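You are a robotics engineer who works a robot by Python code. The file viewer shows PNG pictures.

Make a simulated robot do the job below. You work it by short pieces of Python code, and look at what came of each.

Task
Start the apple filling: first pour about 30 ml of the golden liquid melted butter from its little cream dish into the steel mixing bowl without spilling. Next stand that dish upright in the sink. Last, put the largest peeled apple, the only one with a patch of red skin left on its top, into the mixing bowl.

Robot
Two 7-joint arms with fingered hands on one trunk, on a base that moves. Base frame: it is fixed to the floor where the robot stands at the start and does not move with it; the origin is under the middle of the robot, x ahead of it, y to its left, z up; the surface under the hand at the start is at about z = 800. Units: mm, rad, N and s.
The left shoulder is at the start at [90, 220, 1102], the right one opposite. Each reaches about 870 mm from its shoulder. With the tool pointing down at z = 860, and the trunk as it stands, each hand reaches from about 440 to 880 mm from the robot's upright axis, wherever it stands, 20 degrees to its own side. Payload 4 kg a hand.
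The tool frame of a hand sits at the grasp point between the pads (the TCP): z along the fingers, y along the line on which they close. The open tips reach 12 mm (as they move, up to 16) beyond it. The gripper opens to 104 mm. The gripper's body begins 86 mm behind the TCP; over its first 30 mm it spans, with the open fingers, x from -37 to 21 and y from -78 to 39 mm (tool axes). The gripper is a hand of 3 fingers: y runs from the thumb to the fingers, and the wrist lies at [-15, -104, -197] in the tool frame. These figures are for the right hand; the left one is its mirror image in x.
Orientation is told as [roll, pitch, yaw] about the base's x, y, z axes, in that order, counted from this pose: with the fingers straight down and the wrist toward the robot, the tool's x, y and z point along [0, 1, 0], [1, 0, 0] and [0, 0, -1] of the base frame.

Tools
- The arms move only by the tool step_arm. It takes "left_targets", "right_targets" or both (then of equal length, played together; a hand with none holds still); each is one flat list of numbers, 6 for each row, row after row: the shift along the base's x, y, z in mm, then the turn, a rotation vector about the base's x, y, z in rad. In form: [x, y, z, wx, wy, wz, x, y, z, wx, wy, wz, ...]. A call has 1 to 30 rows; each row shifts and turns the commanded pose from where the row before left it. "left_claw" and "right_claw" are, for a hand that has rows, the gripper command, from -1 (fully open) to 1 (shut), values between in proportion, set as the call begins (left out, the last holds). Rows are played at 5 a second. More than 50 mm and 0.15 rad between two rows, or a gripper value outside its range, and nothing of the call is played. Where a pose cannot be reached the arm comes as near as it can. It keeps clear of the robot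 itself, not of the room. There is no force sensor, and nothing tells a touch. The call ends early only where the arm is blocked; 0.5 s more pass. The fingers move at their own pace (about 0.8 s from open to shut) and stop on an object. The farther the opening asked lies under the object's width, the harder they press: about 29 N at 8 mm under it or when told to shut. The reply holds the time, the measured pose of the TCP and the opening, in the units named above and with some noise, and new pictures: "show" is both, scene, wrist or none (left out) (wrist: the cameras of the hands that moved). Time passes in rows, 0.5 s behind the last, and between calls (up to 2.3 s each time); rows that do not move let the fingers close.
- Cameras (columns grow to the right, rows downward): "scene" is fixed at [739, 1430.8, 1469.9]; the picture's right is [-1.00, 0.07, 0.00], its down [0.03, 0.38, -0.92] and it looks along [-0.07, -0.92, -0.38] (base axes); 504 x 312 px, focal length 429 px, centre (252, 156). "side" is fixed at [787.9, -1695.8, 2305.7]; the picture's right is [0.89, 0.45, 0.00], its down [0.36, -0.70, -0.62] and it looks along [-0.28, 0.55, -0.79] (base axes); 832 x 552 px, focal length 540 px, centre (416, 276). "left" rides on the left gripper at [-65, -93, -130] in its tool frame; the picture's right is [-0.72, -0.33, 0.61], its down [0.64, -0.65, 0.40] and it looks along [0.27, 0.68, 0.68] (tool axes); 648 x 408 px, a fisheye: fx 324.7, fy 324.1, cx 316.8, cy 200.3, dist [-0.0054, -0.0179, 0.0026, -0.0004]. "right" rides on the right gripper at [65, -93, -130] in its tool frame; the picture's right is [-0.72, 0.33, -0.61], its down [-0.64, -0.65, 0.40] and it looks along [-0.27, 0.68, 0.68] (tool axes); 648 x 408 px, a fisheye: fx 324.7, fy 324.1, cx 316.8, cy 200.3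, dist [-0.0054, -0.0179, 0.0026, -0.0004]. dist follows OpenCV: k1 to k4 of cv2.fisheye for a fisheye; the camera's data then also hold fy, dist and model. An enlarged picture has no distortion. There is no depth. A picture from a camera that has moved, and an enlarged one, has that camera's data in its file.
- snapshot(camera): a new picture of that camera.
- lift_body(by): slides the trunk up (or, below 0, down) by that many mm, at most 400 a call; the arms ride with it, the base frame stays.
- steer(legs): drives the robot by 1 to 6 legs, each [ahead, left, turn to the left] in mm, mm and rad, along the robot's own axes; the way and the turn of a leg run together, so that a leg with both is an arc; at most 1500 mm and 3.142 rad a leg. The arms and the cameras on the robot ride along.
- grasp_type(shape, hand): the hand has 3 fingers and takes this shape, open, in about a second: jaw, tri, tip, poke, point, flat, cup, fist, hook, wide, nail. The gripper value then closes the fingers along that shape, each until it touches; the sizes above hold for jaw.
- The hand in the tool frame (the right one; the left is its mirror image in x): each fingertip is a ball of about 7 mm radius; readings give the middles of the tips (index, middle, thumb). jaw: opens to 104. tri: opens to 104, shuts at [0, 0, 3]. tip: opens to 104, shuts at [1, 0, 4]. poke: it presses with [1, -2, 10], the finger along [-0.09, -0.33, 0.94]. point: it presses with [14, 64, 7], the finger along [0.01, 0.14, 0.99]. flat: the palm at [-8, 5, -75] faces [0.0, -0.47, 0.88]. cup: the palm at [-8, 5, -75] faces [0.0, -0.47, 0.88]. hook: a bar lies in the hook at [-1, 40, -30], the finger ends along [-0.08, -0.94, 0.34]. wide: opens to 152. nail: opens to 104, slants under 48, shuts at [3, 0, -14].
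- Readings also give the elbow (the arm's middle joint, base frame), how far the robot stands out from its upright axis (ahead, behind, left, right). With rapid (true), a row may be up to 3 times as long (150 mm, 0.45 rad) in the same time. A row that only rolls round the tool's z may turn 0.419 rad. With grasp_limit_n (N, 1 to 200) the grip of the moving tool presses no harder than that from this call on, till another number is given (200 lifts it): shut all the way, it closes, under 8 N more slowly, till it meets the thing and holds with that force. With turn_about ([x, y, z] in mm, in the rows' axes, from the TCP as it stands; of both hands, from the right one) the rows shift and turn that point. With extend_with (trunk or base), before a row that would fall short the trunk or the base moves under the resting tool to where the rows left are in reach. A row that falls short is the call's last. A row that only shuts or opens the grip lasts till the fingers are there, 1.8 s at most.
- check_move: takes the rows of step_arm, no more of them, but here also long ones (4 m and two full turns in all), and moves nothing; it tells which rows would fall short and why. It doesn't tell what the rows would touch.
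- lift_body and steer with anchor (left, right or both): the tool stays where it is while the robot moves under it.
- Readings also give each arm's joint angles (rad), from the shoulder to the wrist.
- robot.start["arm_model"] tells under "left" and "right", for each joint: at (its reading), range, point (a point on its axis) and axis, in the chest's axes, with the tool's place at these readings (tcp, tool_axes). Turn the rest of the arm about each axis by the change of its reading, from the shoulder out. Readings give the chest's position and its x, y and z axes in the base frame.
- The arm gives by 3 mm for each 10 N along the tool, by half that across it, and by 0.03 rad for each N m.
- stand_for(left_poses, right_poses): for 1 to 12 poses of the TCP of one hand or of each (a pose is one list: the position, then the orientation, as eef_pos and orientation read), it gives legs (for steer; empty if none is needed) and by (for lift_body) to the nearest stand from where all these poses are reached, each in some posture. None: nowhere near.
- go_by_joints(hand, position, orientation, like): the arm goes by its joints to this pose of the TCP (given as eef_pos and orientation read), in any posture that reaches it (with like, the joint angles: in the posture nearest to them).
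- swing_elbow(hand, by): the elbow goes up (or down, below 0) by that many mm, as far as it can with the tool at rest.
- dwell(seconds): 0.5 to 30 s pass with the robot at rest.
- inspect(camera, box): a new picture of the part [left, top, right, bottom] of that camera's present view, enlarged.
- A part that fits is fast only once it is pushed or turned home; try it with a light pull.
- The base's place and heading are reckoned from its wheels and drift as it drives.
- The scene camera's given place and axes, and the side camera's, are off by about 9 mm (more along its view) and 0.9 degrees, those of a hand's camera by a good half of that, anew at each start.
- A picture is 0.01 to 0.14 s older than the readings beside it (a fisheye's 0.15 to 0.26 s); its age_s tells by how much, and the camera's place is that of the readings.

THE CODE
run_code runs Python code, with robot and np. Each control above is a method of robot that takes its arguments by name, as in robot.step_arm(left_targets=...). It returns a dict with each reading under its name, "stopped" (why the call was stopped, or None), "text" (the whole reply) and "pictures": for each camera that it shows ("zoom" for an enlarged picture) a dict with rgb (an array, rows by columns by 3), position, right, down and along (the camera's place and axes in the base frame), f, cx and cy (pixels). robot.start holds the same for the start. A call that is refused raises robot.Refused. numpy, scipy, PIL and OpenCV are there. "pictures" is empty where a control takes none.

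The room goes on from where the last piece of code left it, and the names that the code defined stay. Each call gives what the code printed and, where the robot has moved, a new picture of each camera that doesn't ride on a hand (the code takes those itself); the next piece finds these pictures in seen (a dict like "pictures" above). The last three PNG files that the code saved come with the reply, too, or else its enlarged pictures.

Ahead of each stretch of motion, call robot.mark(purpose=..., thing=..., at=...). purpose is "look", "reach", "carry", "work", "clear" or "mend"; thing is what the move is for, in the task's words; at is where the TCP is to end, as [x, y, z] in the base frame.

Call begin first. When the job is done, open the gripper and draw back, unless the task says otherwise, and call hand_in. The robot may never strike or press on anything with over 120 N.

Request:
begin()

```text
The code runs in /workdir/runs/start0.
time_s: 0.0
left_eef_pos: [452.8, 233.2, 1204.9]
left_orientation: [0.0, 0.002, -0.001]
left_finger_gap: 103.6
left_shape: jaw
left_fingertips: [[-5.6, 58.4, 3.0], [10.7, 58.7, 4.5], [-0.6, -58.1, 2.4]]
left_joint angles: [1.424, 1.292, -0.346, 2.002, 1.557, -2.012, 0.965]
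left_elbow: [277.6, 468.0, 1179.9]
right_eef_pos: [466.2, -199.4, 1140.2]
right_orientation: [0.0, 0.002, -0.002]
right_finger_gap: 103.6
right_shape: jaw
right_fingertips: [[5.9, 58.4, 3.0], [-11.2, 59.0, 4.0], [-0.4, -59.5, 2.0]]
right_joint angles: [1.274, 1.155, -0.323, 2.138, 1.415, -2.011, 1.072]
right_elbow: [306.2, -454.0, 1135.1]
trunk travel left (down, up): [-500.0, 440.0]
robot x, y, heading: [-0.3, 0.6, 0.003]
stands out: [542.0, 304.0, 549.0, 534.0]
chest position: [1.9, -1.1, 1083.6]
chest axes: [[1.0, 0.0, -0.0023], [0.0, 1.0, -0.0001], [0.0023, 0.0001, 1.0]]
at 0 s; pictures: scene, side
```

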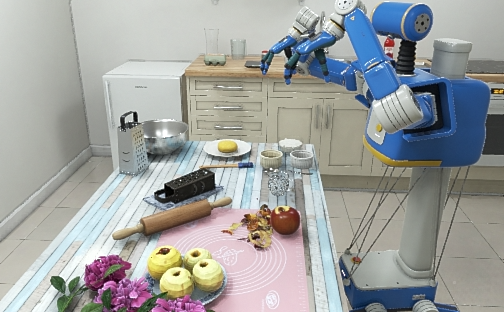

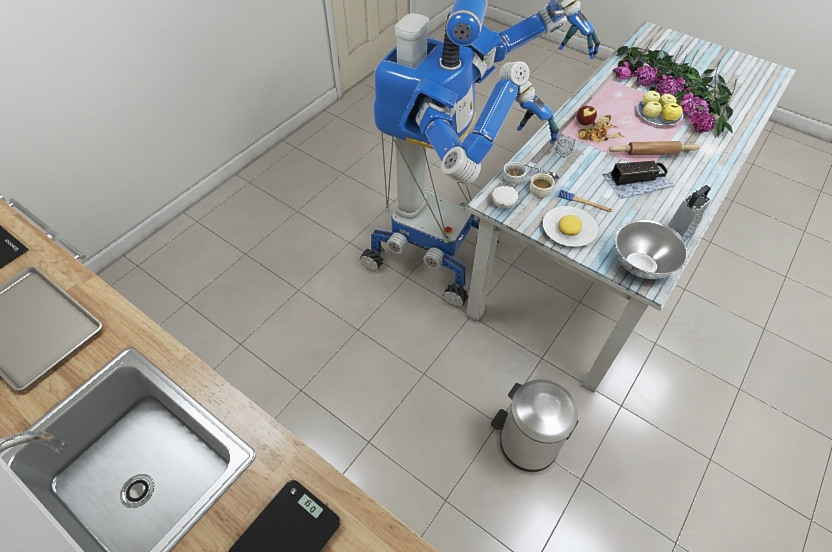

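```python
import numpy as np, cv2
from PIL import Image
print(robot.start.keys())
print(robot.start['text'] if 'text' in robot.start else '')
print(robot.start['arm_model'])
for k,v in robot.start['pictures'].items():
    print(k,{a:b for a,b in v.items() if a!='rgb'})
z1=robot.inspect(camera='side',box=[480,140,620,250])
z2=robot.inspect(camera='scene',box=[240,125,330,200])
z3=robot.inspect(camera='side',box=[620,70,720,140])
print(z1['text'])
print({a:b for a,b in z1['pictures']['zoom'].items() if a!='rgb'}, z1['pictures']['zoom']['rgb'].shape)
```

```text
dict_keys(['stopped', 'text', 'time_s', 'left_eef_pos', 'left_orientation', 'left_finger_gap', 'left_shape', 'left_fingertips', 'left_joint angles', 'left_elbow', 'right_eef_pos', 'right_orientation', 'right_finger_gap', 'right_shape', 'right_fingertips', 'right_joint angles', 'right_elbow', 'trunk travel left (down, up)', 'robot x, y, heading', 'stands out', 'chest position', 'chest axes', 'pictures', 'arm_model'])
time_s: 0.0
left_eef_pos: [452.8, 233.2, 1204.9]
left_orientation: [0.0, 0.002, -0.001]
left_finger_gap: 103.6
left_shape: jaw
left_fingertips: [[-5.6, 58.4, 3.0], [10.7, 58.7, 4.5], [-0.6, -58.1, 2.4]]
left_joint angles: [1.424, 1.292, -0.346, 2.002, 1.557, -2.012, 0.965]
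left_elbow: [277.6, 468.0, 1179.9]
right_eef_pos: [466.2, -199.4, 1140.2]
right_orientation: [0.0, 0.002, -0.002]
right_finger_gap: 103.6
right_shape: jaw
right_fingertips: [[5.9, 58.4, 3.0], [-11.2, 59.0, 4.0], [-0.4, -59.5, 2.0]]
right_joint angles: [1.274, 1.155, -0.323, 2.138, 1.415, -2.011, 1.072]
right_elbow: [306.2, -454.0, 1135.1]
trunk travel left (down, up): [-500.0, 440.0]
robot x, y, heading: [-0.3, 0.6, 0.003]
stands out: [542.0, 304.0, 549.0, 534.0]
chest position: [1.9, -1.1, 1083.6]
chest axes: [[1.0, 0.0, -0.0023], [0.0, 1.0, -0.0001], [0.0023, 0.0001, 1.0]]
{'left': {'at': [1.42401, 1.29119, -0.3461, 2.00137, 1.55596, -2.01167, 0.96517], 'range': [[-1.15192, 2.96706], [-0.40143, 2.56563], [-2.56563, 2.56563], [0.03491, 2.51327], [-2.86234, 2.86234], [-2.00713, 2.00713], [-3.00197, 3.00197]], 'point': [[67.5, 154.9, 1.0], [87.9, 219.6, 18.0], [139.9, 298.6, 34.5], [273.6, 469.8, 96.9], [309.2, 410.5, 178.2], [342.4, 248.7, 319.9], [375.6, 248.7, 276.1]], 'axis': [[0.0007, -0.9553, -0.2956], [0.144, -0.2925, 0.9454], [-0.5414, -0.823, -0.1721], [0.7304, -0.3589, -0.5811], [-0.1524, 0.7437, -0.651], [-0.6549, -0.5693, -0.497], [-0.6043, -0.0003, 0.7967]], 'slides': [False, False, False, False, False, False, False], 'tcp': [447.5, 233.7, 123.0], 'tool_axes': [[-0.0002, 1.0, 0.0002], [1.0, 0.0002, 0.0032], [0.0032, 0.0002, -1.0]]}, 'right': {'at': [1.27444, 1.15523, -0.32271, 2.1382, 1.41633, -2.01079, 1.07111], 'range': [[-1.15192, 2.96706], [-0.40143, 2.56563], [-2.56563, 2.56563], [0.03491, 2.51327], [-2.86234, 2.86234], [-2.00713, 2.00713], [-3.00197, 3.00197]], 'point': [[67.5, -155.1, 1.0], [87.2, -220.8, 15.0], [147.4, -295.5, 19.0], [303.1, -456.3, 50.5], [336.1, -387.5, 125.0], [355.2, -214.7, 255.9], [388.5, -214.7, 212.1]], 'axis': [[-0.0007, -0.9554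, 0.2954], [-0.2898, -0.2825, -0.9144], [0.6273, -0.7777, 0.0414], [-0.5936, -0.443, 0.6718], [0.088, 0.7941, 0.6014], [0.699, -0.4794, 0.5306], [0.6046, -0.0001, -0.7965]], 'slides': [False, False, False, False, False, False, False], 'tcp': [460.4, -199.6, 59.0], 'tool_axes': [[0.0003, 1.0, 0.0001], [1.0, -0.0003, 0.0035], [0.0035, 0.0001, -1.0]]}}
scene {'position': array([ 739. , 1430.8, 1469.9]), 'right': array([-0.9972,  0.0749,  0.    ]), 'down': array([ 0.0285,  0.3802, -0.9244]), 'along': array([-0.0692, -0.9219, -0.3813]), 'f': 428.6, 'cx': 252.0, 'cy': 156.0, 'age_s': 0.024}
right {'position': array([ 369.7, -134.1, 1269.1]), 'right': array([ 0.3257, -0.7197,  0.6131]), 'down': array([-0.6531, -0.6401, -0.4047]), 'along': array([ 0.6837, -0.2686, -0.6785]), 'f': 324.7, 'cx': 316.8, 'cy': 200.3, 'fy': 324.1, 'dist': array([-0.0054, -0.0179,  0.0026, -0.0004]), 'model': 'fisheye', 'age_s': 0.175}
left {'position': array([ 360.2,  170.5, 1335.4]), 'right': array([-0.3269, -0.7197, -0.6126]), 'down': array([-0.6531,  0.6406, -0.4039]), 'along': array([ 0.683 ,  0.2679, -0.6794]), 'f': 324.7, 'cx': 316.8, 'cy': 200.3, 'fy': 324.1, 'dist': array([-0.0054, -0.0179,  0.0026, -0.0004]), 'model': 'fisheye', 'age_s': 0.235}
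side {'position': array([  787.9, -1695.8,  2305.7]), 'right': array([0.8908, 0.4544, 0.    ]), 'down': array([ 0.3581, -0.7019, -0.6157]), 'along': array([-0.2798,  0.5484, -0.788 ]), 'f': 540.0, 'cx': 416.0, 'cy': 276.0, 'age_s': 0.03}
5.02 times; it has an f, cx and cy of its own
{'position': array([  787.9, -1695.8,  2305.7]), 'right': array([0.8908, 0.4544, 0.    ]), 'down': array([ 0.3581, -0.7019, -0.6157]), 'along': array([-0.2798,  0.5484, -0.788 ]), 'f': 2709.7, 'cx': -256.4, 'cy': 682.5, 'age_s': 0.03} (552, 832, 3)
at 0 s; pictures: 002_zoom.png, 003_zoom.png, 004_zoom.png
```

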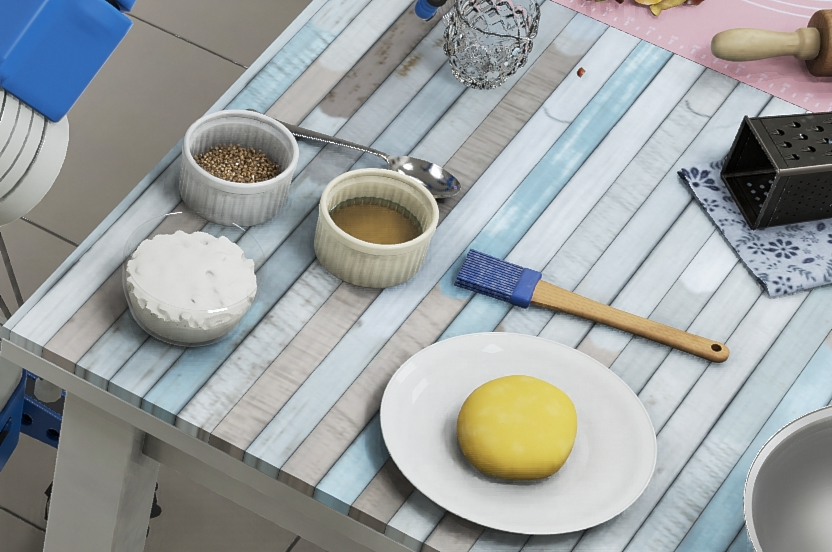

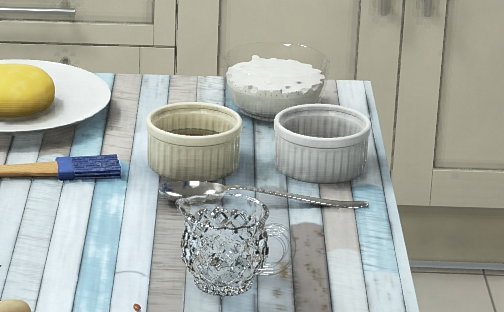

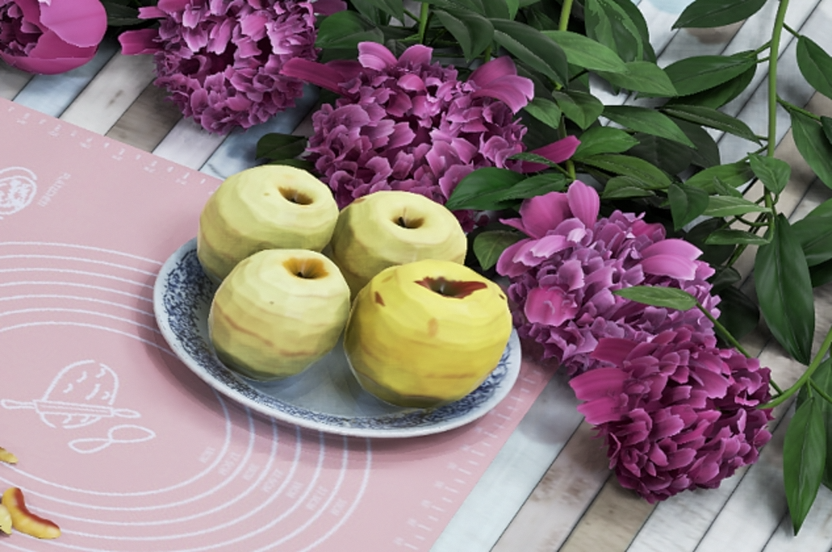

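```python
import os,glob
P={}
P['side_ram']=z1['pictures']['zoom'];P['scene_ram']=z2['pictures']['zoom'];P['side_app']=z3['pictures']['zoom']
def save(p,name,scale=1):
    im=Image.fromarray(np.asarray(p['rgb']).astype(np.uint8))
    if scale!=1: im=im.resize((int(im.width*scale),int(im.height*scale)),Image.LANCZOS)
    im.save(name)
r=robot.snapshot(camera='right');P['r0']=r['pictures']['right']
l=robot.snapshot(camera='left');P['l0']=l['pictures']['left']
save(P['r0'],'r0.png',1.5);save(P['l0'],'l0.png',1.5)
print(os.listdir('.'))
```

```text
['now.json', '.link', '.new', '.mark', '.shown', 'l0.png', 'printed.txt', 'pics', 'r0.png']
at 0 s; pictures: r0.png, l0.png
```

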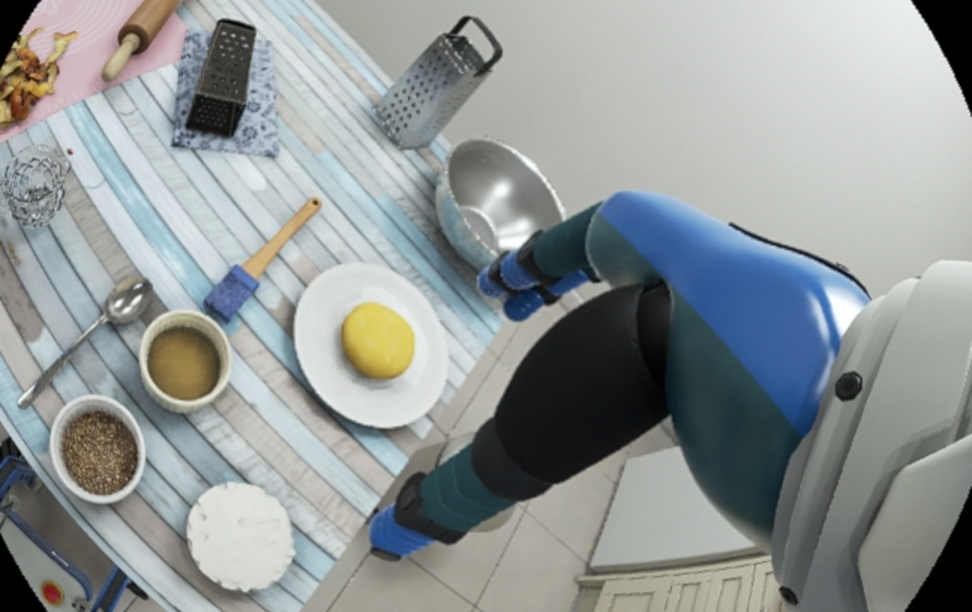

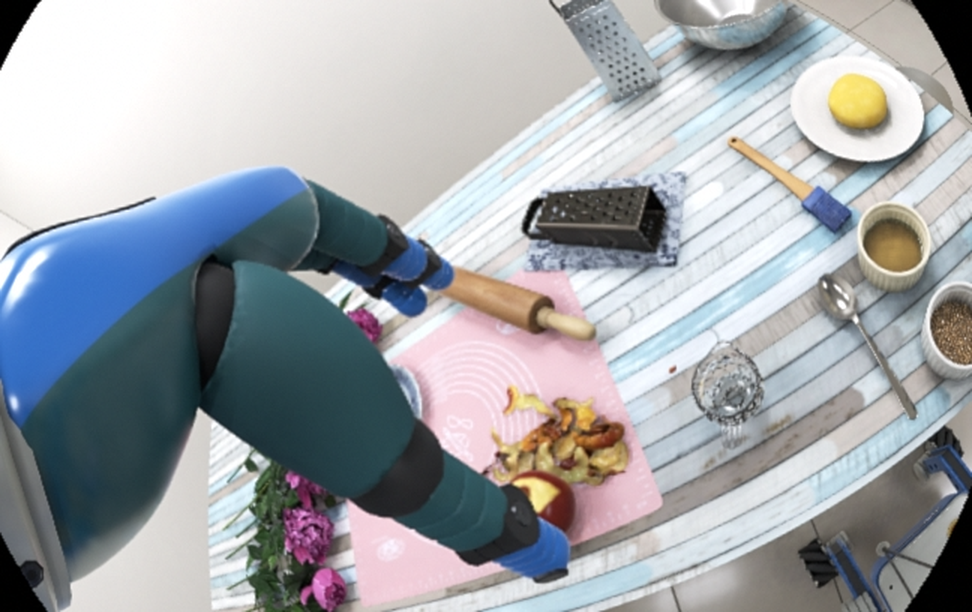

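```python
def ray(p,u,v):
    x=(u-p['cx'])/p['f']; y=(v-p['cy'])/p.get('fy',p['f'])
    if p.get('model')=='fisheye':
        rd=np.hypot(x,y); k=p['dist']; th=rd
        for i in range(20):
            th=th-(th*(1+k[0]*th**2+k[1]*th**4+k[2]*th**6+k[3]*th**8)-rd)/(1+3*k[0]*th**2+5*k[1]*th**4+7*k[2]*th**6+9*k[3]*th**8)
        s=np.sin(th)/max(rd,1e-9); d=np.array([x*s,y*s,np.cos(th)])
    else: d=np.array([x,y,1.])
    w=d[0]*np.array(p['right'])+d[1]*np.array(p['down'])+d[2]*np.array(p['along'])
    return w/np.linalg.norm(w)
def proj(p,X):
    X=np.atleast_2d(np.array(X,float))-p['position']
    c=np.stack([X@np.array(p['right']),X@np.array(p['down']),X@np.array(p['along'])],1)
    if p.get('model')=='fisheye':
        r=np.hypot(c[:,0],c[:,1]); th=np.arctan2(r,c[:,2]);k=p['dist']
        rd=th*(1+k[0]*th**2+k[1]*th**4+k[2]*th**6+k[3]*th**8)
        x=c[:,0]/r*rd;y=c[:,1]/r*rd
    else: x=c[:,0]/c[:,2];y=c[:,1]/c[:,2]
    return np.stack([x*p['f']+p['cx'],y*p.get('fy',p['f'])+p['cy']],1)
def onz(p,u,v,z):
    d=ray(p,u,v);o=np.array(p['position']);return o+d*(z-o[2])/d[2]
def tri(obs):
    A=np.zeros((3,3));b=np.zeros(3)
    for p,u,v in obs:
        d=ray(p,u,v);M=np.eye(3)-np.outer(d,d);A+=M;b+=M@np.array(p['position'])
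    X=np.linalg.solve(A,b)
    res=[np.linalg.norm(np.cross(X-p['position'],ray(p,u,v))) for p,u,v in obs]
    return X.round(1),np.round(res,1)
def zoom(cam,box,key):
    z=robot.inspect(camera=cam,box=box);P[key]=z['pictures']['zoom'];print(key,z['text'],P[key]['rgb'].shape);return P[key]
zoom('right',[70,190,180,290],'r_ram')
zoom('left',[545,115,645,210],'l_ram')
zoom('side',[600,170,730,290],'side_bowl')
```

```text
r_ram 3.61 times; it has an f, cx and cy of its own (648, 648, 3)
l_ram 2.16 times; it has an f, cx and cy of its own (648, 648, 3)
side_bowl 4.60 times; it has an f, cx and cy of its own (552, 832, 3)
at 0 s; pictures: 007_zoom.png, 008_zoom.png, 009_zoom.png
```

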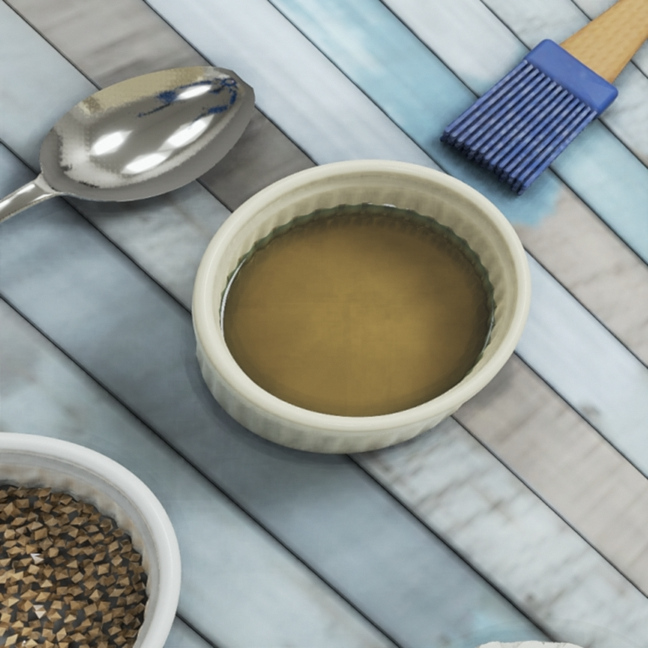

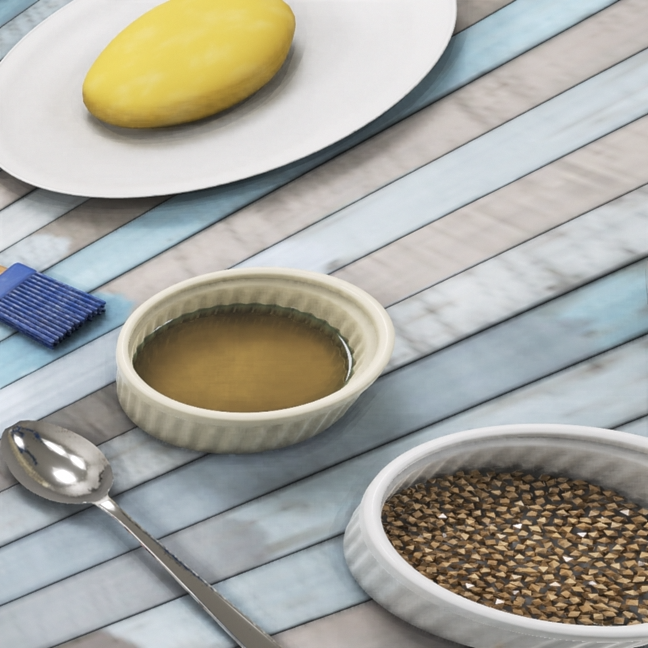

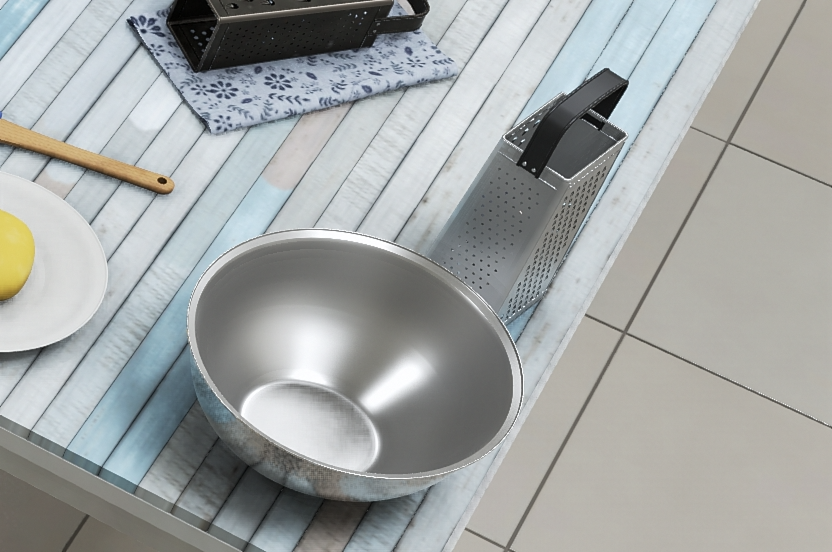

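```python
zoom('scene',[105,100,205,180],'scene_bowl')
zoom('side',[0,320,290,552],'side_sink')
zoom('scene',[180,10,400,110],'scene_sink')
```

```text
scene_bowl 3.90 times; it has an f, cx and cy of its own (312, 504, 3)
side_sink 2.38 times; it has an f, cx and cy of its own (552, 832, 3)
scene_sink 2.29 times; it has an f, cx and cy of its own (312, 504, 3)
at 0 s; pictures: 010_zoom.png, 011_zoom.png, 012_zoom.png
```

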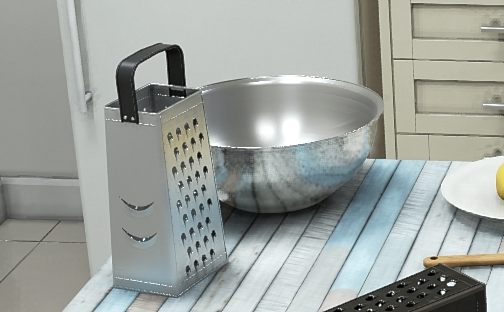

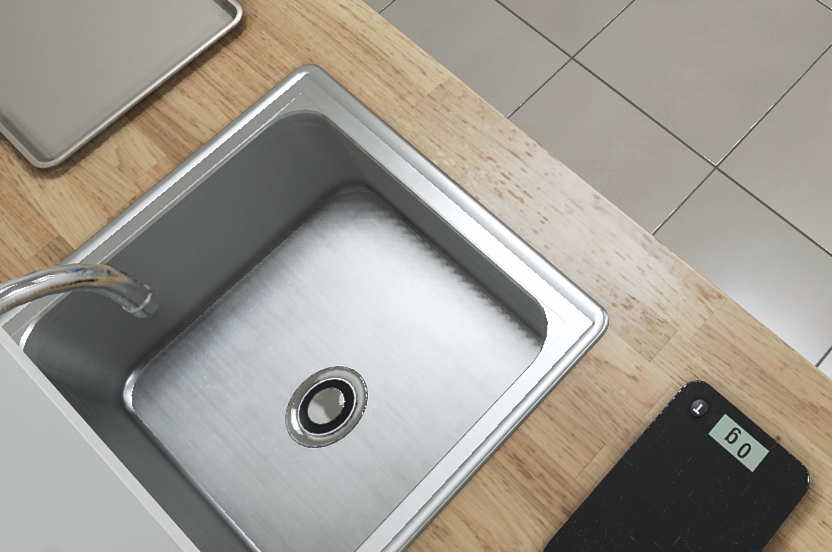

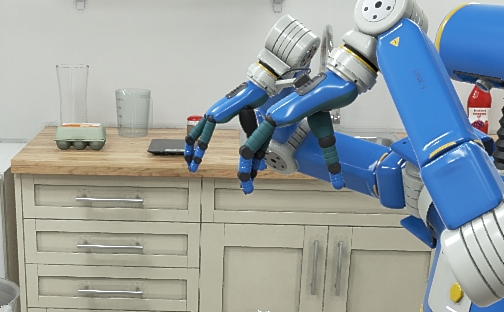

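```python
from scipy.optimize import least_squares
def circ(c,r,n=360):
    t=np.linspace(0,2*np.pi,n);return np.stack([c[0]+r*np.cos(t),c[1]+r*np.sin(t),np.full(n,c[2])],1)
def fitcirc(obs,x0,fixz=None):
    def f(x):
        z=x[2] if fixz is None else fixz
        out=[]
        for p,pts in obs:
            for u,v in pts:
                X=onz(p,u,v,z);out.append(np.hypot(X[0]-x[0],X[1]-x[1])-x[3])
        return out
    s=least_squares(f,x0);return s.x.round(1),np.round(s.fun,1)
ram_r=[(370,160),(530,290),(193,305),(250,198),(470,190),(500,368),(350,430),(235,390)]
ram_l=[(265,268),(394,335),(117,355),(170,288),(340,280),(230,424),(340,400),(140,398)]
ram_side=[(378,169),(439,216),(319,203),(378,251),(340,176),(420,184),(420,243),(335,233)]
ram_scene=[(194,103),(242,122),(147,120),(194,141),(165,107),(225,108),(225,137),(165,137)]
for k,pts in [('r_ram',ram_r),('l_ram',ram_l),('side_ram',ram_side),('scene_ram',ram_scene)]:
    print(k,[fitcirc([(P[k],pts)],[500,-350,850,45],fixz=z)[0][[0,1,3]] for z in (830,850,870)])
print(fitcirc([(P['r_ram'],ram_r),(P['l_ram'],ram_l)],[500,-350,850,45]))
print(fitcirc([(P['r_ram'],ram_r),(P['l_ram'],ram_l),(P['side_ram'],ram_side),(P['scene_ram'],ram_scene)],[500,-350,850,45]))
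# brush hole, crumb
print('brush hole',tri([(P['side_ram'],716,348),(P['r0'],315/1.5,203/1.5),(P['l0'],734/1.5,142/1.5)]))
print('crumb',tri([(P['side_ram'],581,72),(P['r0'],70/1.5,152/1.5),(P['l0'],673/1.5,370/1.5),(P['scene_ram'],137,307)]))
bowl_side=[(315,229),(188,320),(524,390),(400,480),(230,255),(450,270),(260,441),(490,455)]
bowl_scene=[(283,75),(384,103),(270,150),(340,82),(220,83),(350,137),(220,148)]
print(fitcirc([(P['side_bowl'],bowl_side),(P['scene_bowl'],bowl_scene)],[1000,-450,900,130]))
```

```text
r_ram [array([512.5, -81.6,  45.5]), array([506. , -84. ,  43.5]), array([499.5, -86.4,  41.4])]
l_ram [array([513.3, -97. ,  47.9]), array([507.2, -86.4,  46. ]), array([501.2, -75.8,  44.1])]
side_ram [array([498.5,  -9.8,  47.9]), array([502.5, -32.6,  47.2]), array([506.4, -55.5,  46.6])]
scene_ram [array([ 546. , -128.9,   46.7]), array([552.1, -80.2,  45.2]), array([558.1, -31.4,  43.8])]
(array([505.5, -84.6, 853.5,  44.4]), array([-1.3, -1.8, -0.9, -1.2, -2.1, -1.3, -0.8, -0.5,  1.6,  1.1,  0.9,
        1.6,  1.7,  1.3, -0.6,  2.4]))
(array([512.7, -66.7, 860.8,  49.7]), array([-26.1,   4.4,  -8.1, -24.7, -13.8,  12. ,  12.2,   4.1,   4.5,
        11.7, -21.5,  -7.2,  10.4,  -7.2,   3.5, -17.8,  21.1,   1.2,
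         3.3, -25. ,  16.3,  16. , -17. , -14. ,   0.2, -32.7,  35.5,
        25.6,  20.4, -28.7,   4.8,  36.8]))
brush hole (array([769.1, -62.3, 831.8]), array([15.9, 13.4,  2.7]))
crumb (array([601.4, 203.4, 815.5]), array([27.9, 19.8, 13.3, 28.3]))
(array([ 965.3, -240.5,  911.3,  119.7]), array([  8.9,  14.1, -11.9,   0.4,  10.1,  -1.2,  13.7,  -6.9,   5.8,
       -25.3,   1. , -18.3,  13.9,  -9.6,   5.6]))
at 0 s; pictures: none, as the robot has not moved
```

```python
zoom('side',[500,0,640,150],'side_hands')
zoom('scene',[250,20,320,90],'scene_hands')
zoom('side',[460,110,740,320],'side_table')
```

```text
side_hands 3.68 times; it has an f, cx and cy of its own (552, 832, 3)
scene_hands 4.46 times; it has an f, cx and cy of its own (312, 504, 3)
side_table 2.63 times; it has an f, cx and cy of its own (552, 832, 3)
at 0 s; pictures: 013_zoom.png, 014_zoom.png, 015_zoom.png
```

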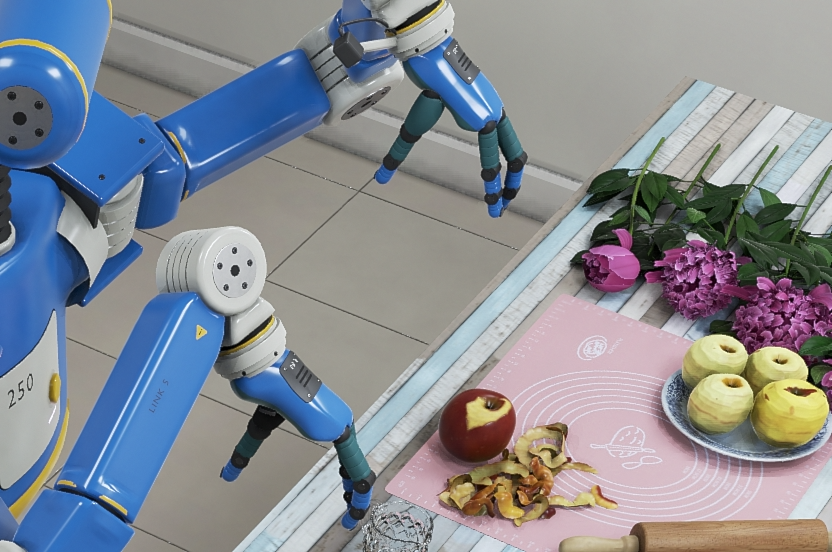

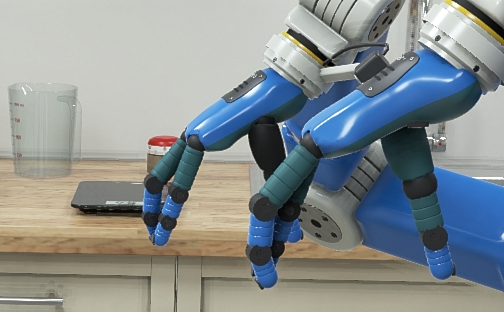

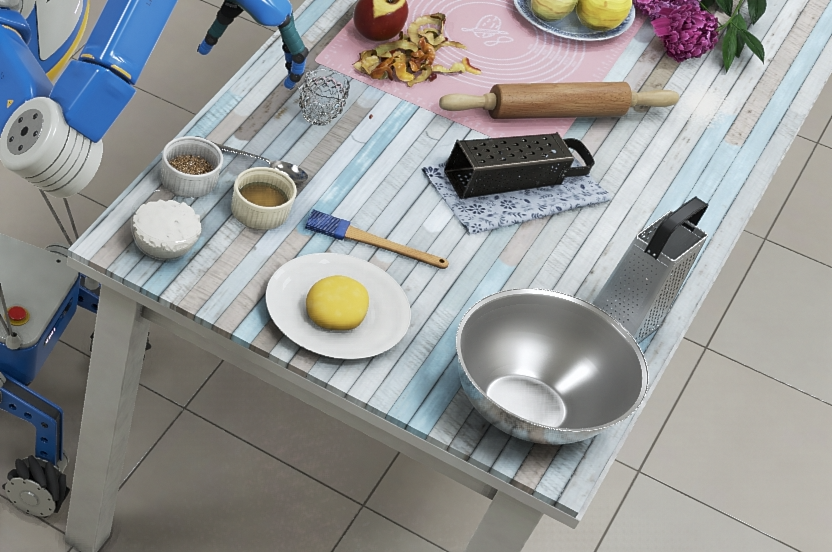

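```python
zoom('scene',[130,130,270,230],'scene_table')
zoom('right',[90,0,290,200],'r_table')
zoom('left',[340,60,600,300],'l_table')
save(P['scene_table'],'a.png',2);save(P['r_table'],'b.png',1.5);save(P['l_table'],'c.png',1.5)
```

```text
scene_table 3.12 times; it has an f, cx and cy of its own (312, 504, 3)
r_table 2.07 times; it has an f, cx and cy of its own (648, 648, 3)
l_table 1.53 times; it has an f, cx and cy of its own (648, 648, 3)
at 0 s; pictures: a.png, b.png, c.png
```

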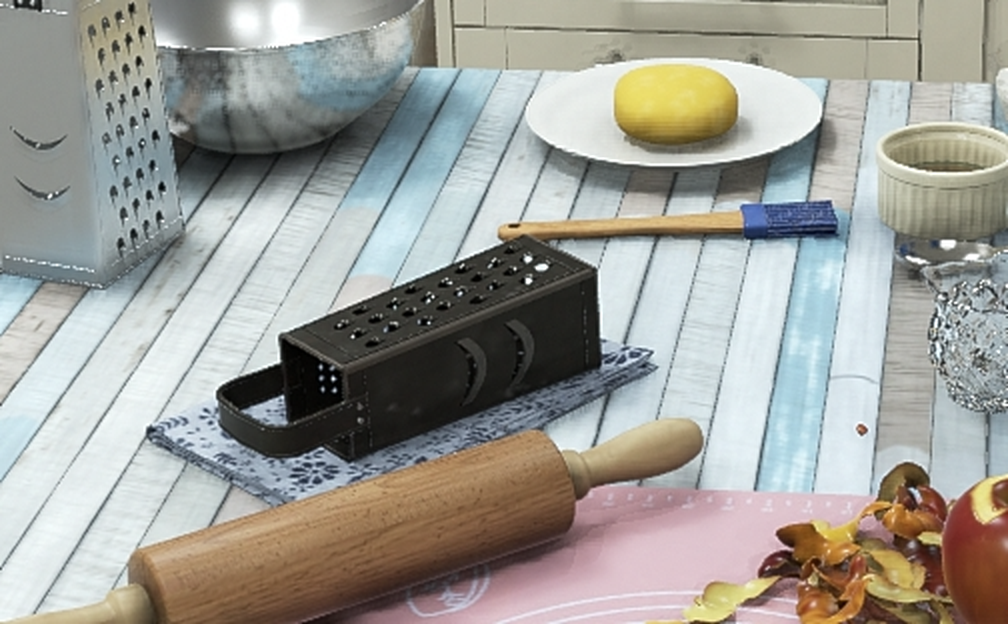

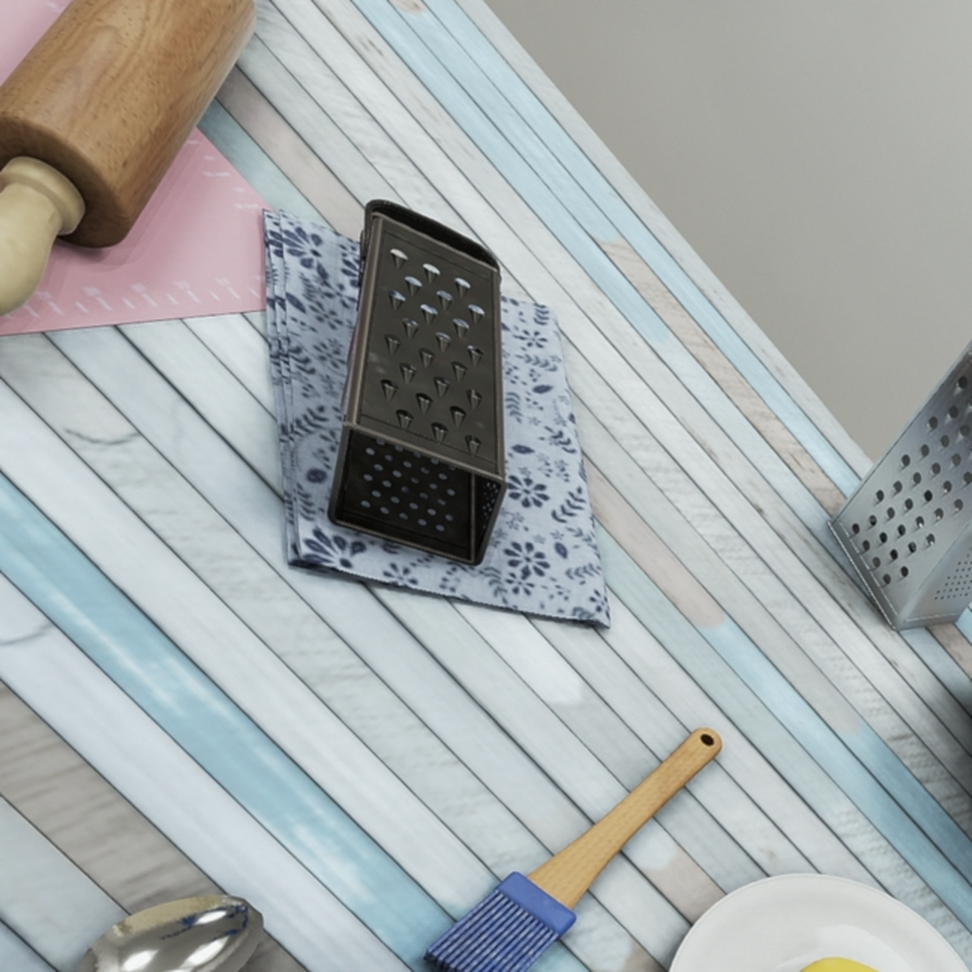

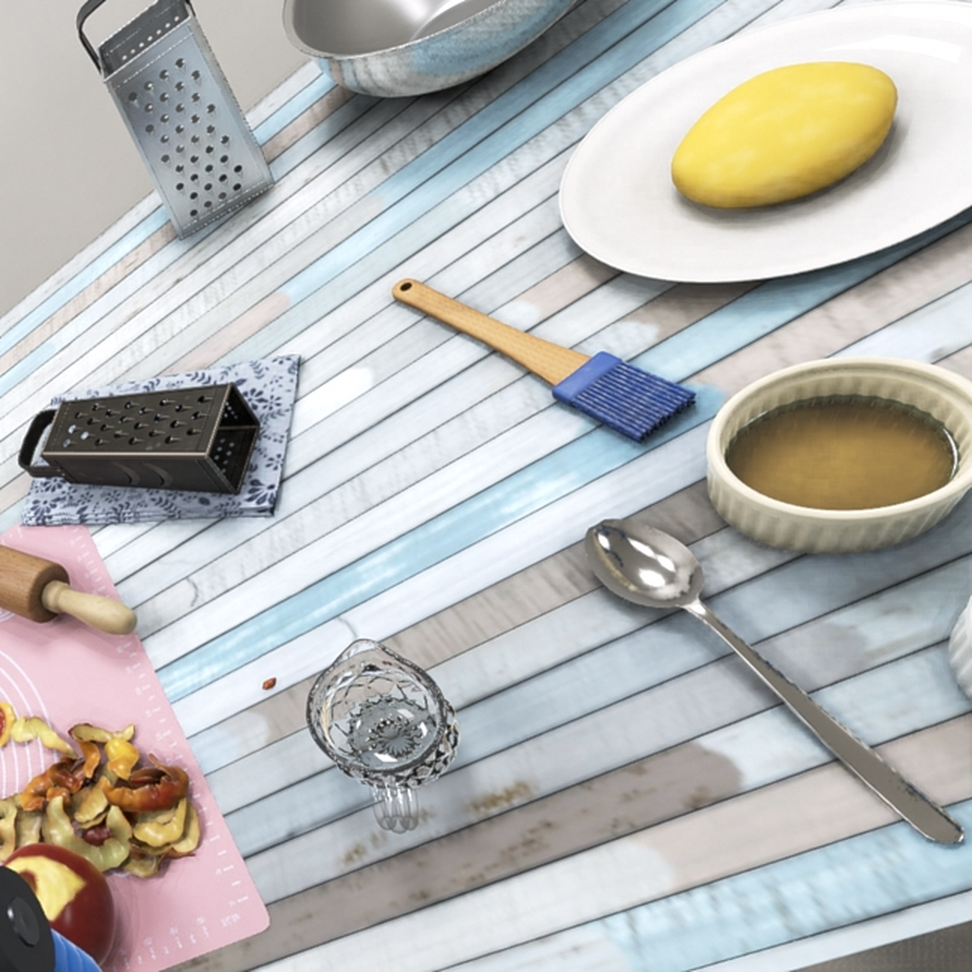

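```python
from scipy.spatial.transform import Rotation as Rot
R0=np.array([[0,1,0],[1,0,0],[0,0,-1.]]).T
def Rtool(o): return Rot.from_euler('xyz',o).as_matrix()@R0
S=robot.start
def tips(s,h): return np.array(s[h+'_eef_pos'])+np.array(s[h+'_fingertips'])@Rtool(s[h+'_orientation']).T
TL=tips(S,'left');TR=tips(S,'right')
camof=lambda k: {'side':'side','scene':'scene','r':'right','r0':'right','l':'left','l0':'left'}[k.split('_')[0]]
F={
'hole':[('side_ram',716,348),('r_table',707/1.5,740/1.5),('l_table',405/1.5,286/1.5),('scene_table',514/2,228/2)],
'crumb':[('side_ram',581,72),('l_table',268/1.5,683/1.5),('scene_table',861/2,429/2),('r0',70/1.5,152/1.5)],
'clA':[('r_table',609/1.5,626/1.5),('l_table',299/1.5,355/1.5),('side_bowl',213,134)],
'clC':[('r_table',548/1.5,306/1.5),('side_bowl',459,74),('scene_table',148/2,430/2)],
'g1':[('r_table',828/1.5,524/1.5),('l_table',181/1.5,238/1.5),('scene_table',105/2,286/2)],
'g2':[('r_table',897/1.5,629/1.5),('l_table',274/1.5,183/1.5),('scene_table',184/2,228/2)],
'h1':[('r_table',345/1.5,424/1.5),('l_table',208/1.5,455/1.5),('scene_table',596/2,269/2),('side_ram',745,117)],
'h2':[('r_table',503/1.5,479/1.5),('l_table',231/1.5,383/1.5),('scene_table',526/2,236/2)],
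'bris':[('r_ram',521,188),('l_ram',105,303),('side_ram',456,281),('scene_ram',119,155)],
'spoonend':[('l_table',958/1.5,838/1.5),('scene_ram',368,204),('r0',22/1.5,404/1.5)],
}
K=[(TL[2],'side_hands',383,176),(TL[0],'side_hands',495,209),(TR[2],'side_hands',230,473),(TR[1],'side_hands',350,521),
   (TL[2],'scene_hands',441,268),(TL[1],'scene_hands',265,277),(TR[0],'scene_hands',161,236)]
cams=['side','scene','right','left']
def corr(p,c):
    # c: translation (3) and rotation (3) in the camera's own axes
    A=np.stack([p['right'],p['down'],p['along']],1)
    q=dict(p);q['position']=np.array(p['position'])+A@c[:3]
    B=A@Rot.from_rotvec(c[3:]).as_matrix()
    q['right'],q['down'],q['along']=B.T;return q
names=list(F)
X0=np.array([tri([(P[k],u,v) for k,u,v in F[n]])[0] for n in names])
def res(x,show=False):
    C={c:x[6*i:6*i+6] for i,c in enumerate(cams)};X=x[24:].reshape(-1,3);out=[]
    for n,Xp in zip(names,X):
        for k,u,v in F[n]:
            e=proj(corr(P[k],C[camof(k)]),Xp)[0]-[u,v];out+=list(e/(0.8 if k in('r0','l0') else 1.5))
            if show:print(n,k,e.round(1))
    for Xp,k,u,v in K:
        e=proj(corr(P[k],C[camof(k)]),Xp)[0]-[u,v];out+=list(e/2.5)
        if show:print('tip',k,e.round(1))
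    for c in cams:
        s=1 if c in('side','scene') else .55
        out+=list(C[c][:3]/(np.array([6,6,10])*s))+list(C[c][3:]/(0.012*s))
    return np.array(out)
s=least_squares(res,np.r_[np.zeros(24),X0.ravel()],loss='soft_l1',x_scale=np.r_[np.tile([1,1,1,.001,.001,.001],4),np.ones(X0.size)])
res(s.x,True)
CC={c:s.x[6*i:6*i+6] for i,c in enumerate(cams)}
for c in cams:print(c,CC[c][:3].round(1),np.degrees(CC[c][3:]).round(2))
for n,Xp in zip(names,s.x[24:].reshape(-1,3)):print(n,Xp.round(1))
Q=lambda k:corr(P[k],CC[camof(k)])
print(fitcirc([(Q('r_ram'),ram_r),(Q('l_ram'),ram_l),(Q('side_ram'),ram_side),(Q('scene_ram'),ram_scene)],[500,-350,850,45]))
print(fitcirc([(Q('side_bowl'),bowl_side),(Q('scene_bowl'),bowl_scene)],[1000,-450,900,130]))
```

```text
hole side_ram [0.3 1.1]
hole r_table [-0.5 -0.7]
hole l_table [0.2 0.3]
hole scene_table [ 0.9 -1.2]
crumb side_ram [0.4 0.8]
crumb l_table [1.  0.1]
crumb scene_table [ 0.5 -0.1]
crumb r0 [-0.3 -0.9]
clA r_table [-0.1 -0.2]
clA l_table [-0.2 -0.3]
clA side_bowl [-0.3  0.2]
clC r_table [0.8 1.1]
clC side_bowl [-0.3 -7.4]
clC scene_table [-0.6  0.8]
g1 r_table [ 0.1 -0.2]
g1 l_table [ 0.1 -0.2]
g1 scene_table [0.2 0.4]
g2 r_table [-0.6  0.6]
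g2 l_table [-0.5 -0.4]
g2 scene_table [-0.2 -0.3]
h1 r_table [ 0.4 -0.1]
h1 l_table [-0.5  0.5]
h1 scene_table [ 0.3 -0.2]
h1 side_ram [-0.2  0.3]
h2 r_table [-0.7  0.4]
h2 l_table [-0.  -0.2]
h2 scene_table [-0.9 -0.6]
bris r_ram [ 0.8 -0.5]
bris l_ram [1.1 1.4]
bris side_ram [-0.2 -1.2]
bris scene_ram [-0.7  1.1]
spoonend l_table [-0.6 -0.9]
spoonend scene_ram [ 0.1 -0.2]
spoonend r0 [-1.   1.7]
tip side_hands [0.8 0.5]
tip side_hands [-0.1  0.8]
tip side_hands [ 0.5 -0.2]
tip side_hands [-0.4 -0.1]
tip scene_hands [-0.6 -0.9]
tip scene_hands [2.2 0.4]
tip scene_hands [0.4 0.5]
side [ 0.6  0.2 16.7] [-1.03 -0.15 -0.57]
scene [  5.3  -0.5 -16.9] [-0.17  1.27  0.18]
right [ 4.7 -0.8 -6.4] [-0.34 -0.05  0.04]
left [ 6.4  2.6 10.7] [0.07 0.12 0.33]
hole [777.4 -69.8 807.6]
crumb [592.  197.8 801. ]
clA [800.   11.6 801.5]
clC [966.1 183.  808.8]
g1 [1017.7  -16.4  800.7]
g2 [ 982.8 -101.4  800.1]
h1 [729.4 124.2 866.2]
h2 [768.8  74.5 865.5]
bris [578.7 -90.1 806.8]
spoonend [363.6  20.  799.8]
(array([506.9, -83.4, 842.4,  45.5]), array([-1.1, -0. , -1.2, -1.6, -1.2,  0.5,  0.2, -0.2, -0.2,  0.3, -0.9,
       -0.4,  0.4,  0.4, -1.1,  1. ,  1.4,  0. ,  0.9, -0.2,  0.6,  1. ,
       -1.2, -0.2,  1.5, -2. ,  0.1,  1.3,  0.2, -0. , -0.7,  2.4]))
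(array([ 949.7, -270. ,  896.8,  120.9]), array([ 0.7, -1. , -1.6, -1.6, -3.3,  1.7,  2.7, -0.8,  5.2, -0.9,  1. ,
       -4.8,  0.7,  4.8, -2.7]))
at 0 s; pictures: none, as the robot has not moved
```

```python
zoom('right',[88,203,160,278],'r_ram2')
zoom('side',[524,168,562,202],'side_ram2')
zoom('scene',[256,145,290,175],'scene_ram2')
zoom('left',[566,130,626,198],'l_ram2')
for k in ['r_ram2','side_ram2','scene_ram2','l_ram2']: print(k,P[k]['rgb'].shape,P[k]['f'])
save(P['r_ram2'],'a.png',1.5);save(P['side_ram2'],'b.png',1);save(P['scene_ram2'],'c.png',2)
```

```text
r_ram2 5.59 times; it has an f, cx and cy of its own (648, 648, 3)
side_ram2 16.00 times; it has an f, cx and cy of its own (552, 832, 3)
scene_ram2 10.40 times; it has an f, cx and cy of its own (312, 504, 3)
l_ram2 3.75 times; it has an f, cx and cy of its own (648, 648, 3)
r_ram2 (648, 648, 3) 1815.3
side_ram2 (552, 832, 3) 8639.6
scene_ram2 (312, 504, 3) 4457.5
l_ram2 (648, 648, 3) 1218.8
at 0 s; pictures: a.png, b.png, c.png
```

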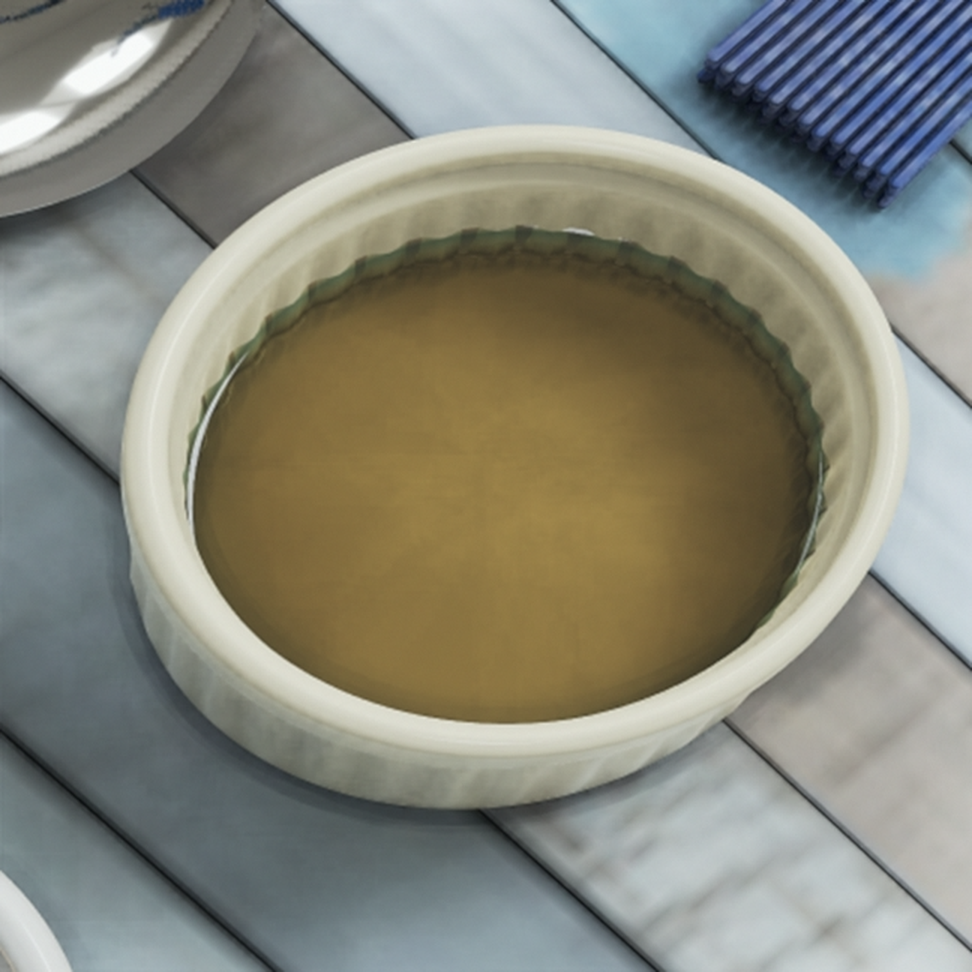

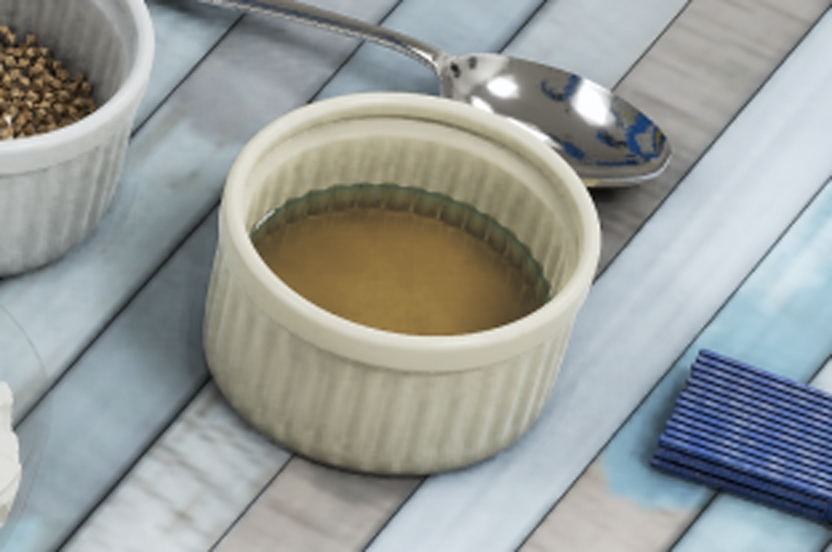

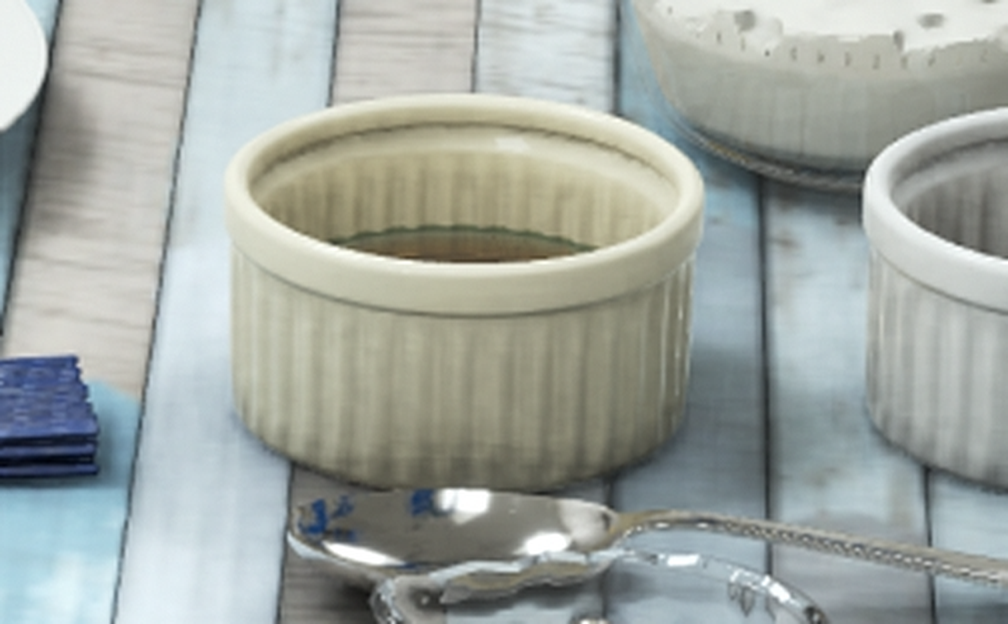

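```python
sc=lambda L,s:[(u/s,v/s) for u,v in L]
inner_r=sc([(520,163),(872,440),(500,724),(300,668),(720,660),(700,203),(300,233)],1.5)
inner_side=[(390,117),(583,240),(430,337),(244,210),(300,300),(540,305),(510,150)]
inner_scene=sc([(465,124),(681,192),(465,263),(250,188),(340,246),(590,250),(600,143),(330,140)],2)
for k,pts in [('r_ram2',inner_r),('side_ram2',inner_side),('scene_ram2',inner_scene)]:
    print(k,fitcirc([(Q(k),pts)],[500,-80,850,45],fixz=846))
print(fitcirc([(Q('r_ram2'),inner_r),(Q('side_ram2'),inner_side),(Q('scene_ram2'),inner_scene)],[500,-80,850,45]))
liq_r=sc([(520,227),(405,243),(310,287),(235,352),(190,445),(625,240),(720,282),(790,355),(823,450),(815,535),(780,605)],1.5)
liq_side=[(360,184),(285,202),(255,228),(445,196),(505,228),(548,280)]
liq_scene=sc([(465,227),(335,242),(595,246),(400,230),(530,232)],2)
for z in (822,826,830):
  print(z,[fitcirc([(Q(k),pts)],[500,-80,850,45],fixz=z)[0] for k,pts in [('r_ram2',liq_r),('side_ram2',liq_side),('scene_ram2',liq_scene)]])
def overlay(k,circs,name,scale=1,pts=None,p=None):
    p=Q(k) if p is None else p;im=cv2.resize(np.ascontiguousarray(p['rgb']).astype(np.uint8),None,fx=scale,fy=scale,interpolation=cv2.INTER_CUBIC)
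    for c,r,col in circs:
        uv=proj(p,circ(c,r,90))*scale
        for a in uv: cv2.circle(im,tuple(int(round(t)) for t in a),1,col,-1)
    if pts is not None:
        for a in proj(p,pts)*scale: cv2.drawMarker(im,tuple(int(round(t)) for t in a),(255,0,255),cv2.MARKER_CROSS,10)
    Image.fromarray(im).save(name)
c=[507,-83.4]
cs=[(c+[846],40,(255,0,0)),(c+[845],44.5,(255,0,0)),(c+[826],38,(0,0,255)),(c+[802],42,(0,160,0))]
overlay('r_ram2',cs,'a.png',1.5);overlay('side_ram2',cs,'b.png',1);overlay('scene_ram2',cs,'c.png',2)
```

```text
r_ram2 (array([504.7, -85.1, 850. ,  39.6]), array([ 0.3,  0.5,  0.2, -0.1, -0.5, -0.5,  0. ]))
side_ram2 (array([507.4, -87.4, 849.5,  39.2]), array([-0.8,  2. , -1. ,  0.8,  0.4, -0.8, -0.5]))
scene_ram2 (array([509.2, -74.8, 850. ,  36.4]), array([-2.5,  3.7, -2.1,  3.8, -0.5, -1.1, -0.3, -1. ]))
(array([506.8, -84.1, 842.2,  38.5]), array([ 0.6,  1.9,  2.8,  2.4,  1.8, -0.1,  0.8,  0.8,  3. , -1.1,  1.4,
        0.4, -0.4,  1.1, -4.7,  0.8, -3.7,  2.9, -1.6, -3.5, -3.1, -2.4]))
822 [array([506.3, -84.7, 849.1,  38.1]), array([507. , -85.3, 850. ,  38.6]), array([508.3, -74.8, 850. ,  40.6])]
826 [array([505. , -85.2, 849.9,  37.7]), array([507.8, -89.6, 850. ,  38.5]), array([509.7, -65.5, 849.8,  40.3])]
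830 [array([503.8, -85.6, 850. ,  37.4]), array([508.5, -94. , 850. ,  38.4]), array([511.1, -56.2, 850. ,  40.1])]
at 0 s; pictures: a.png, b.png, c.png
```

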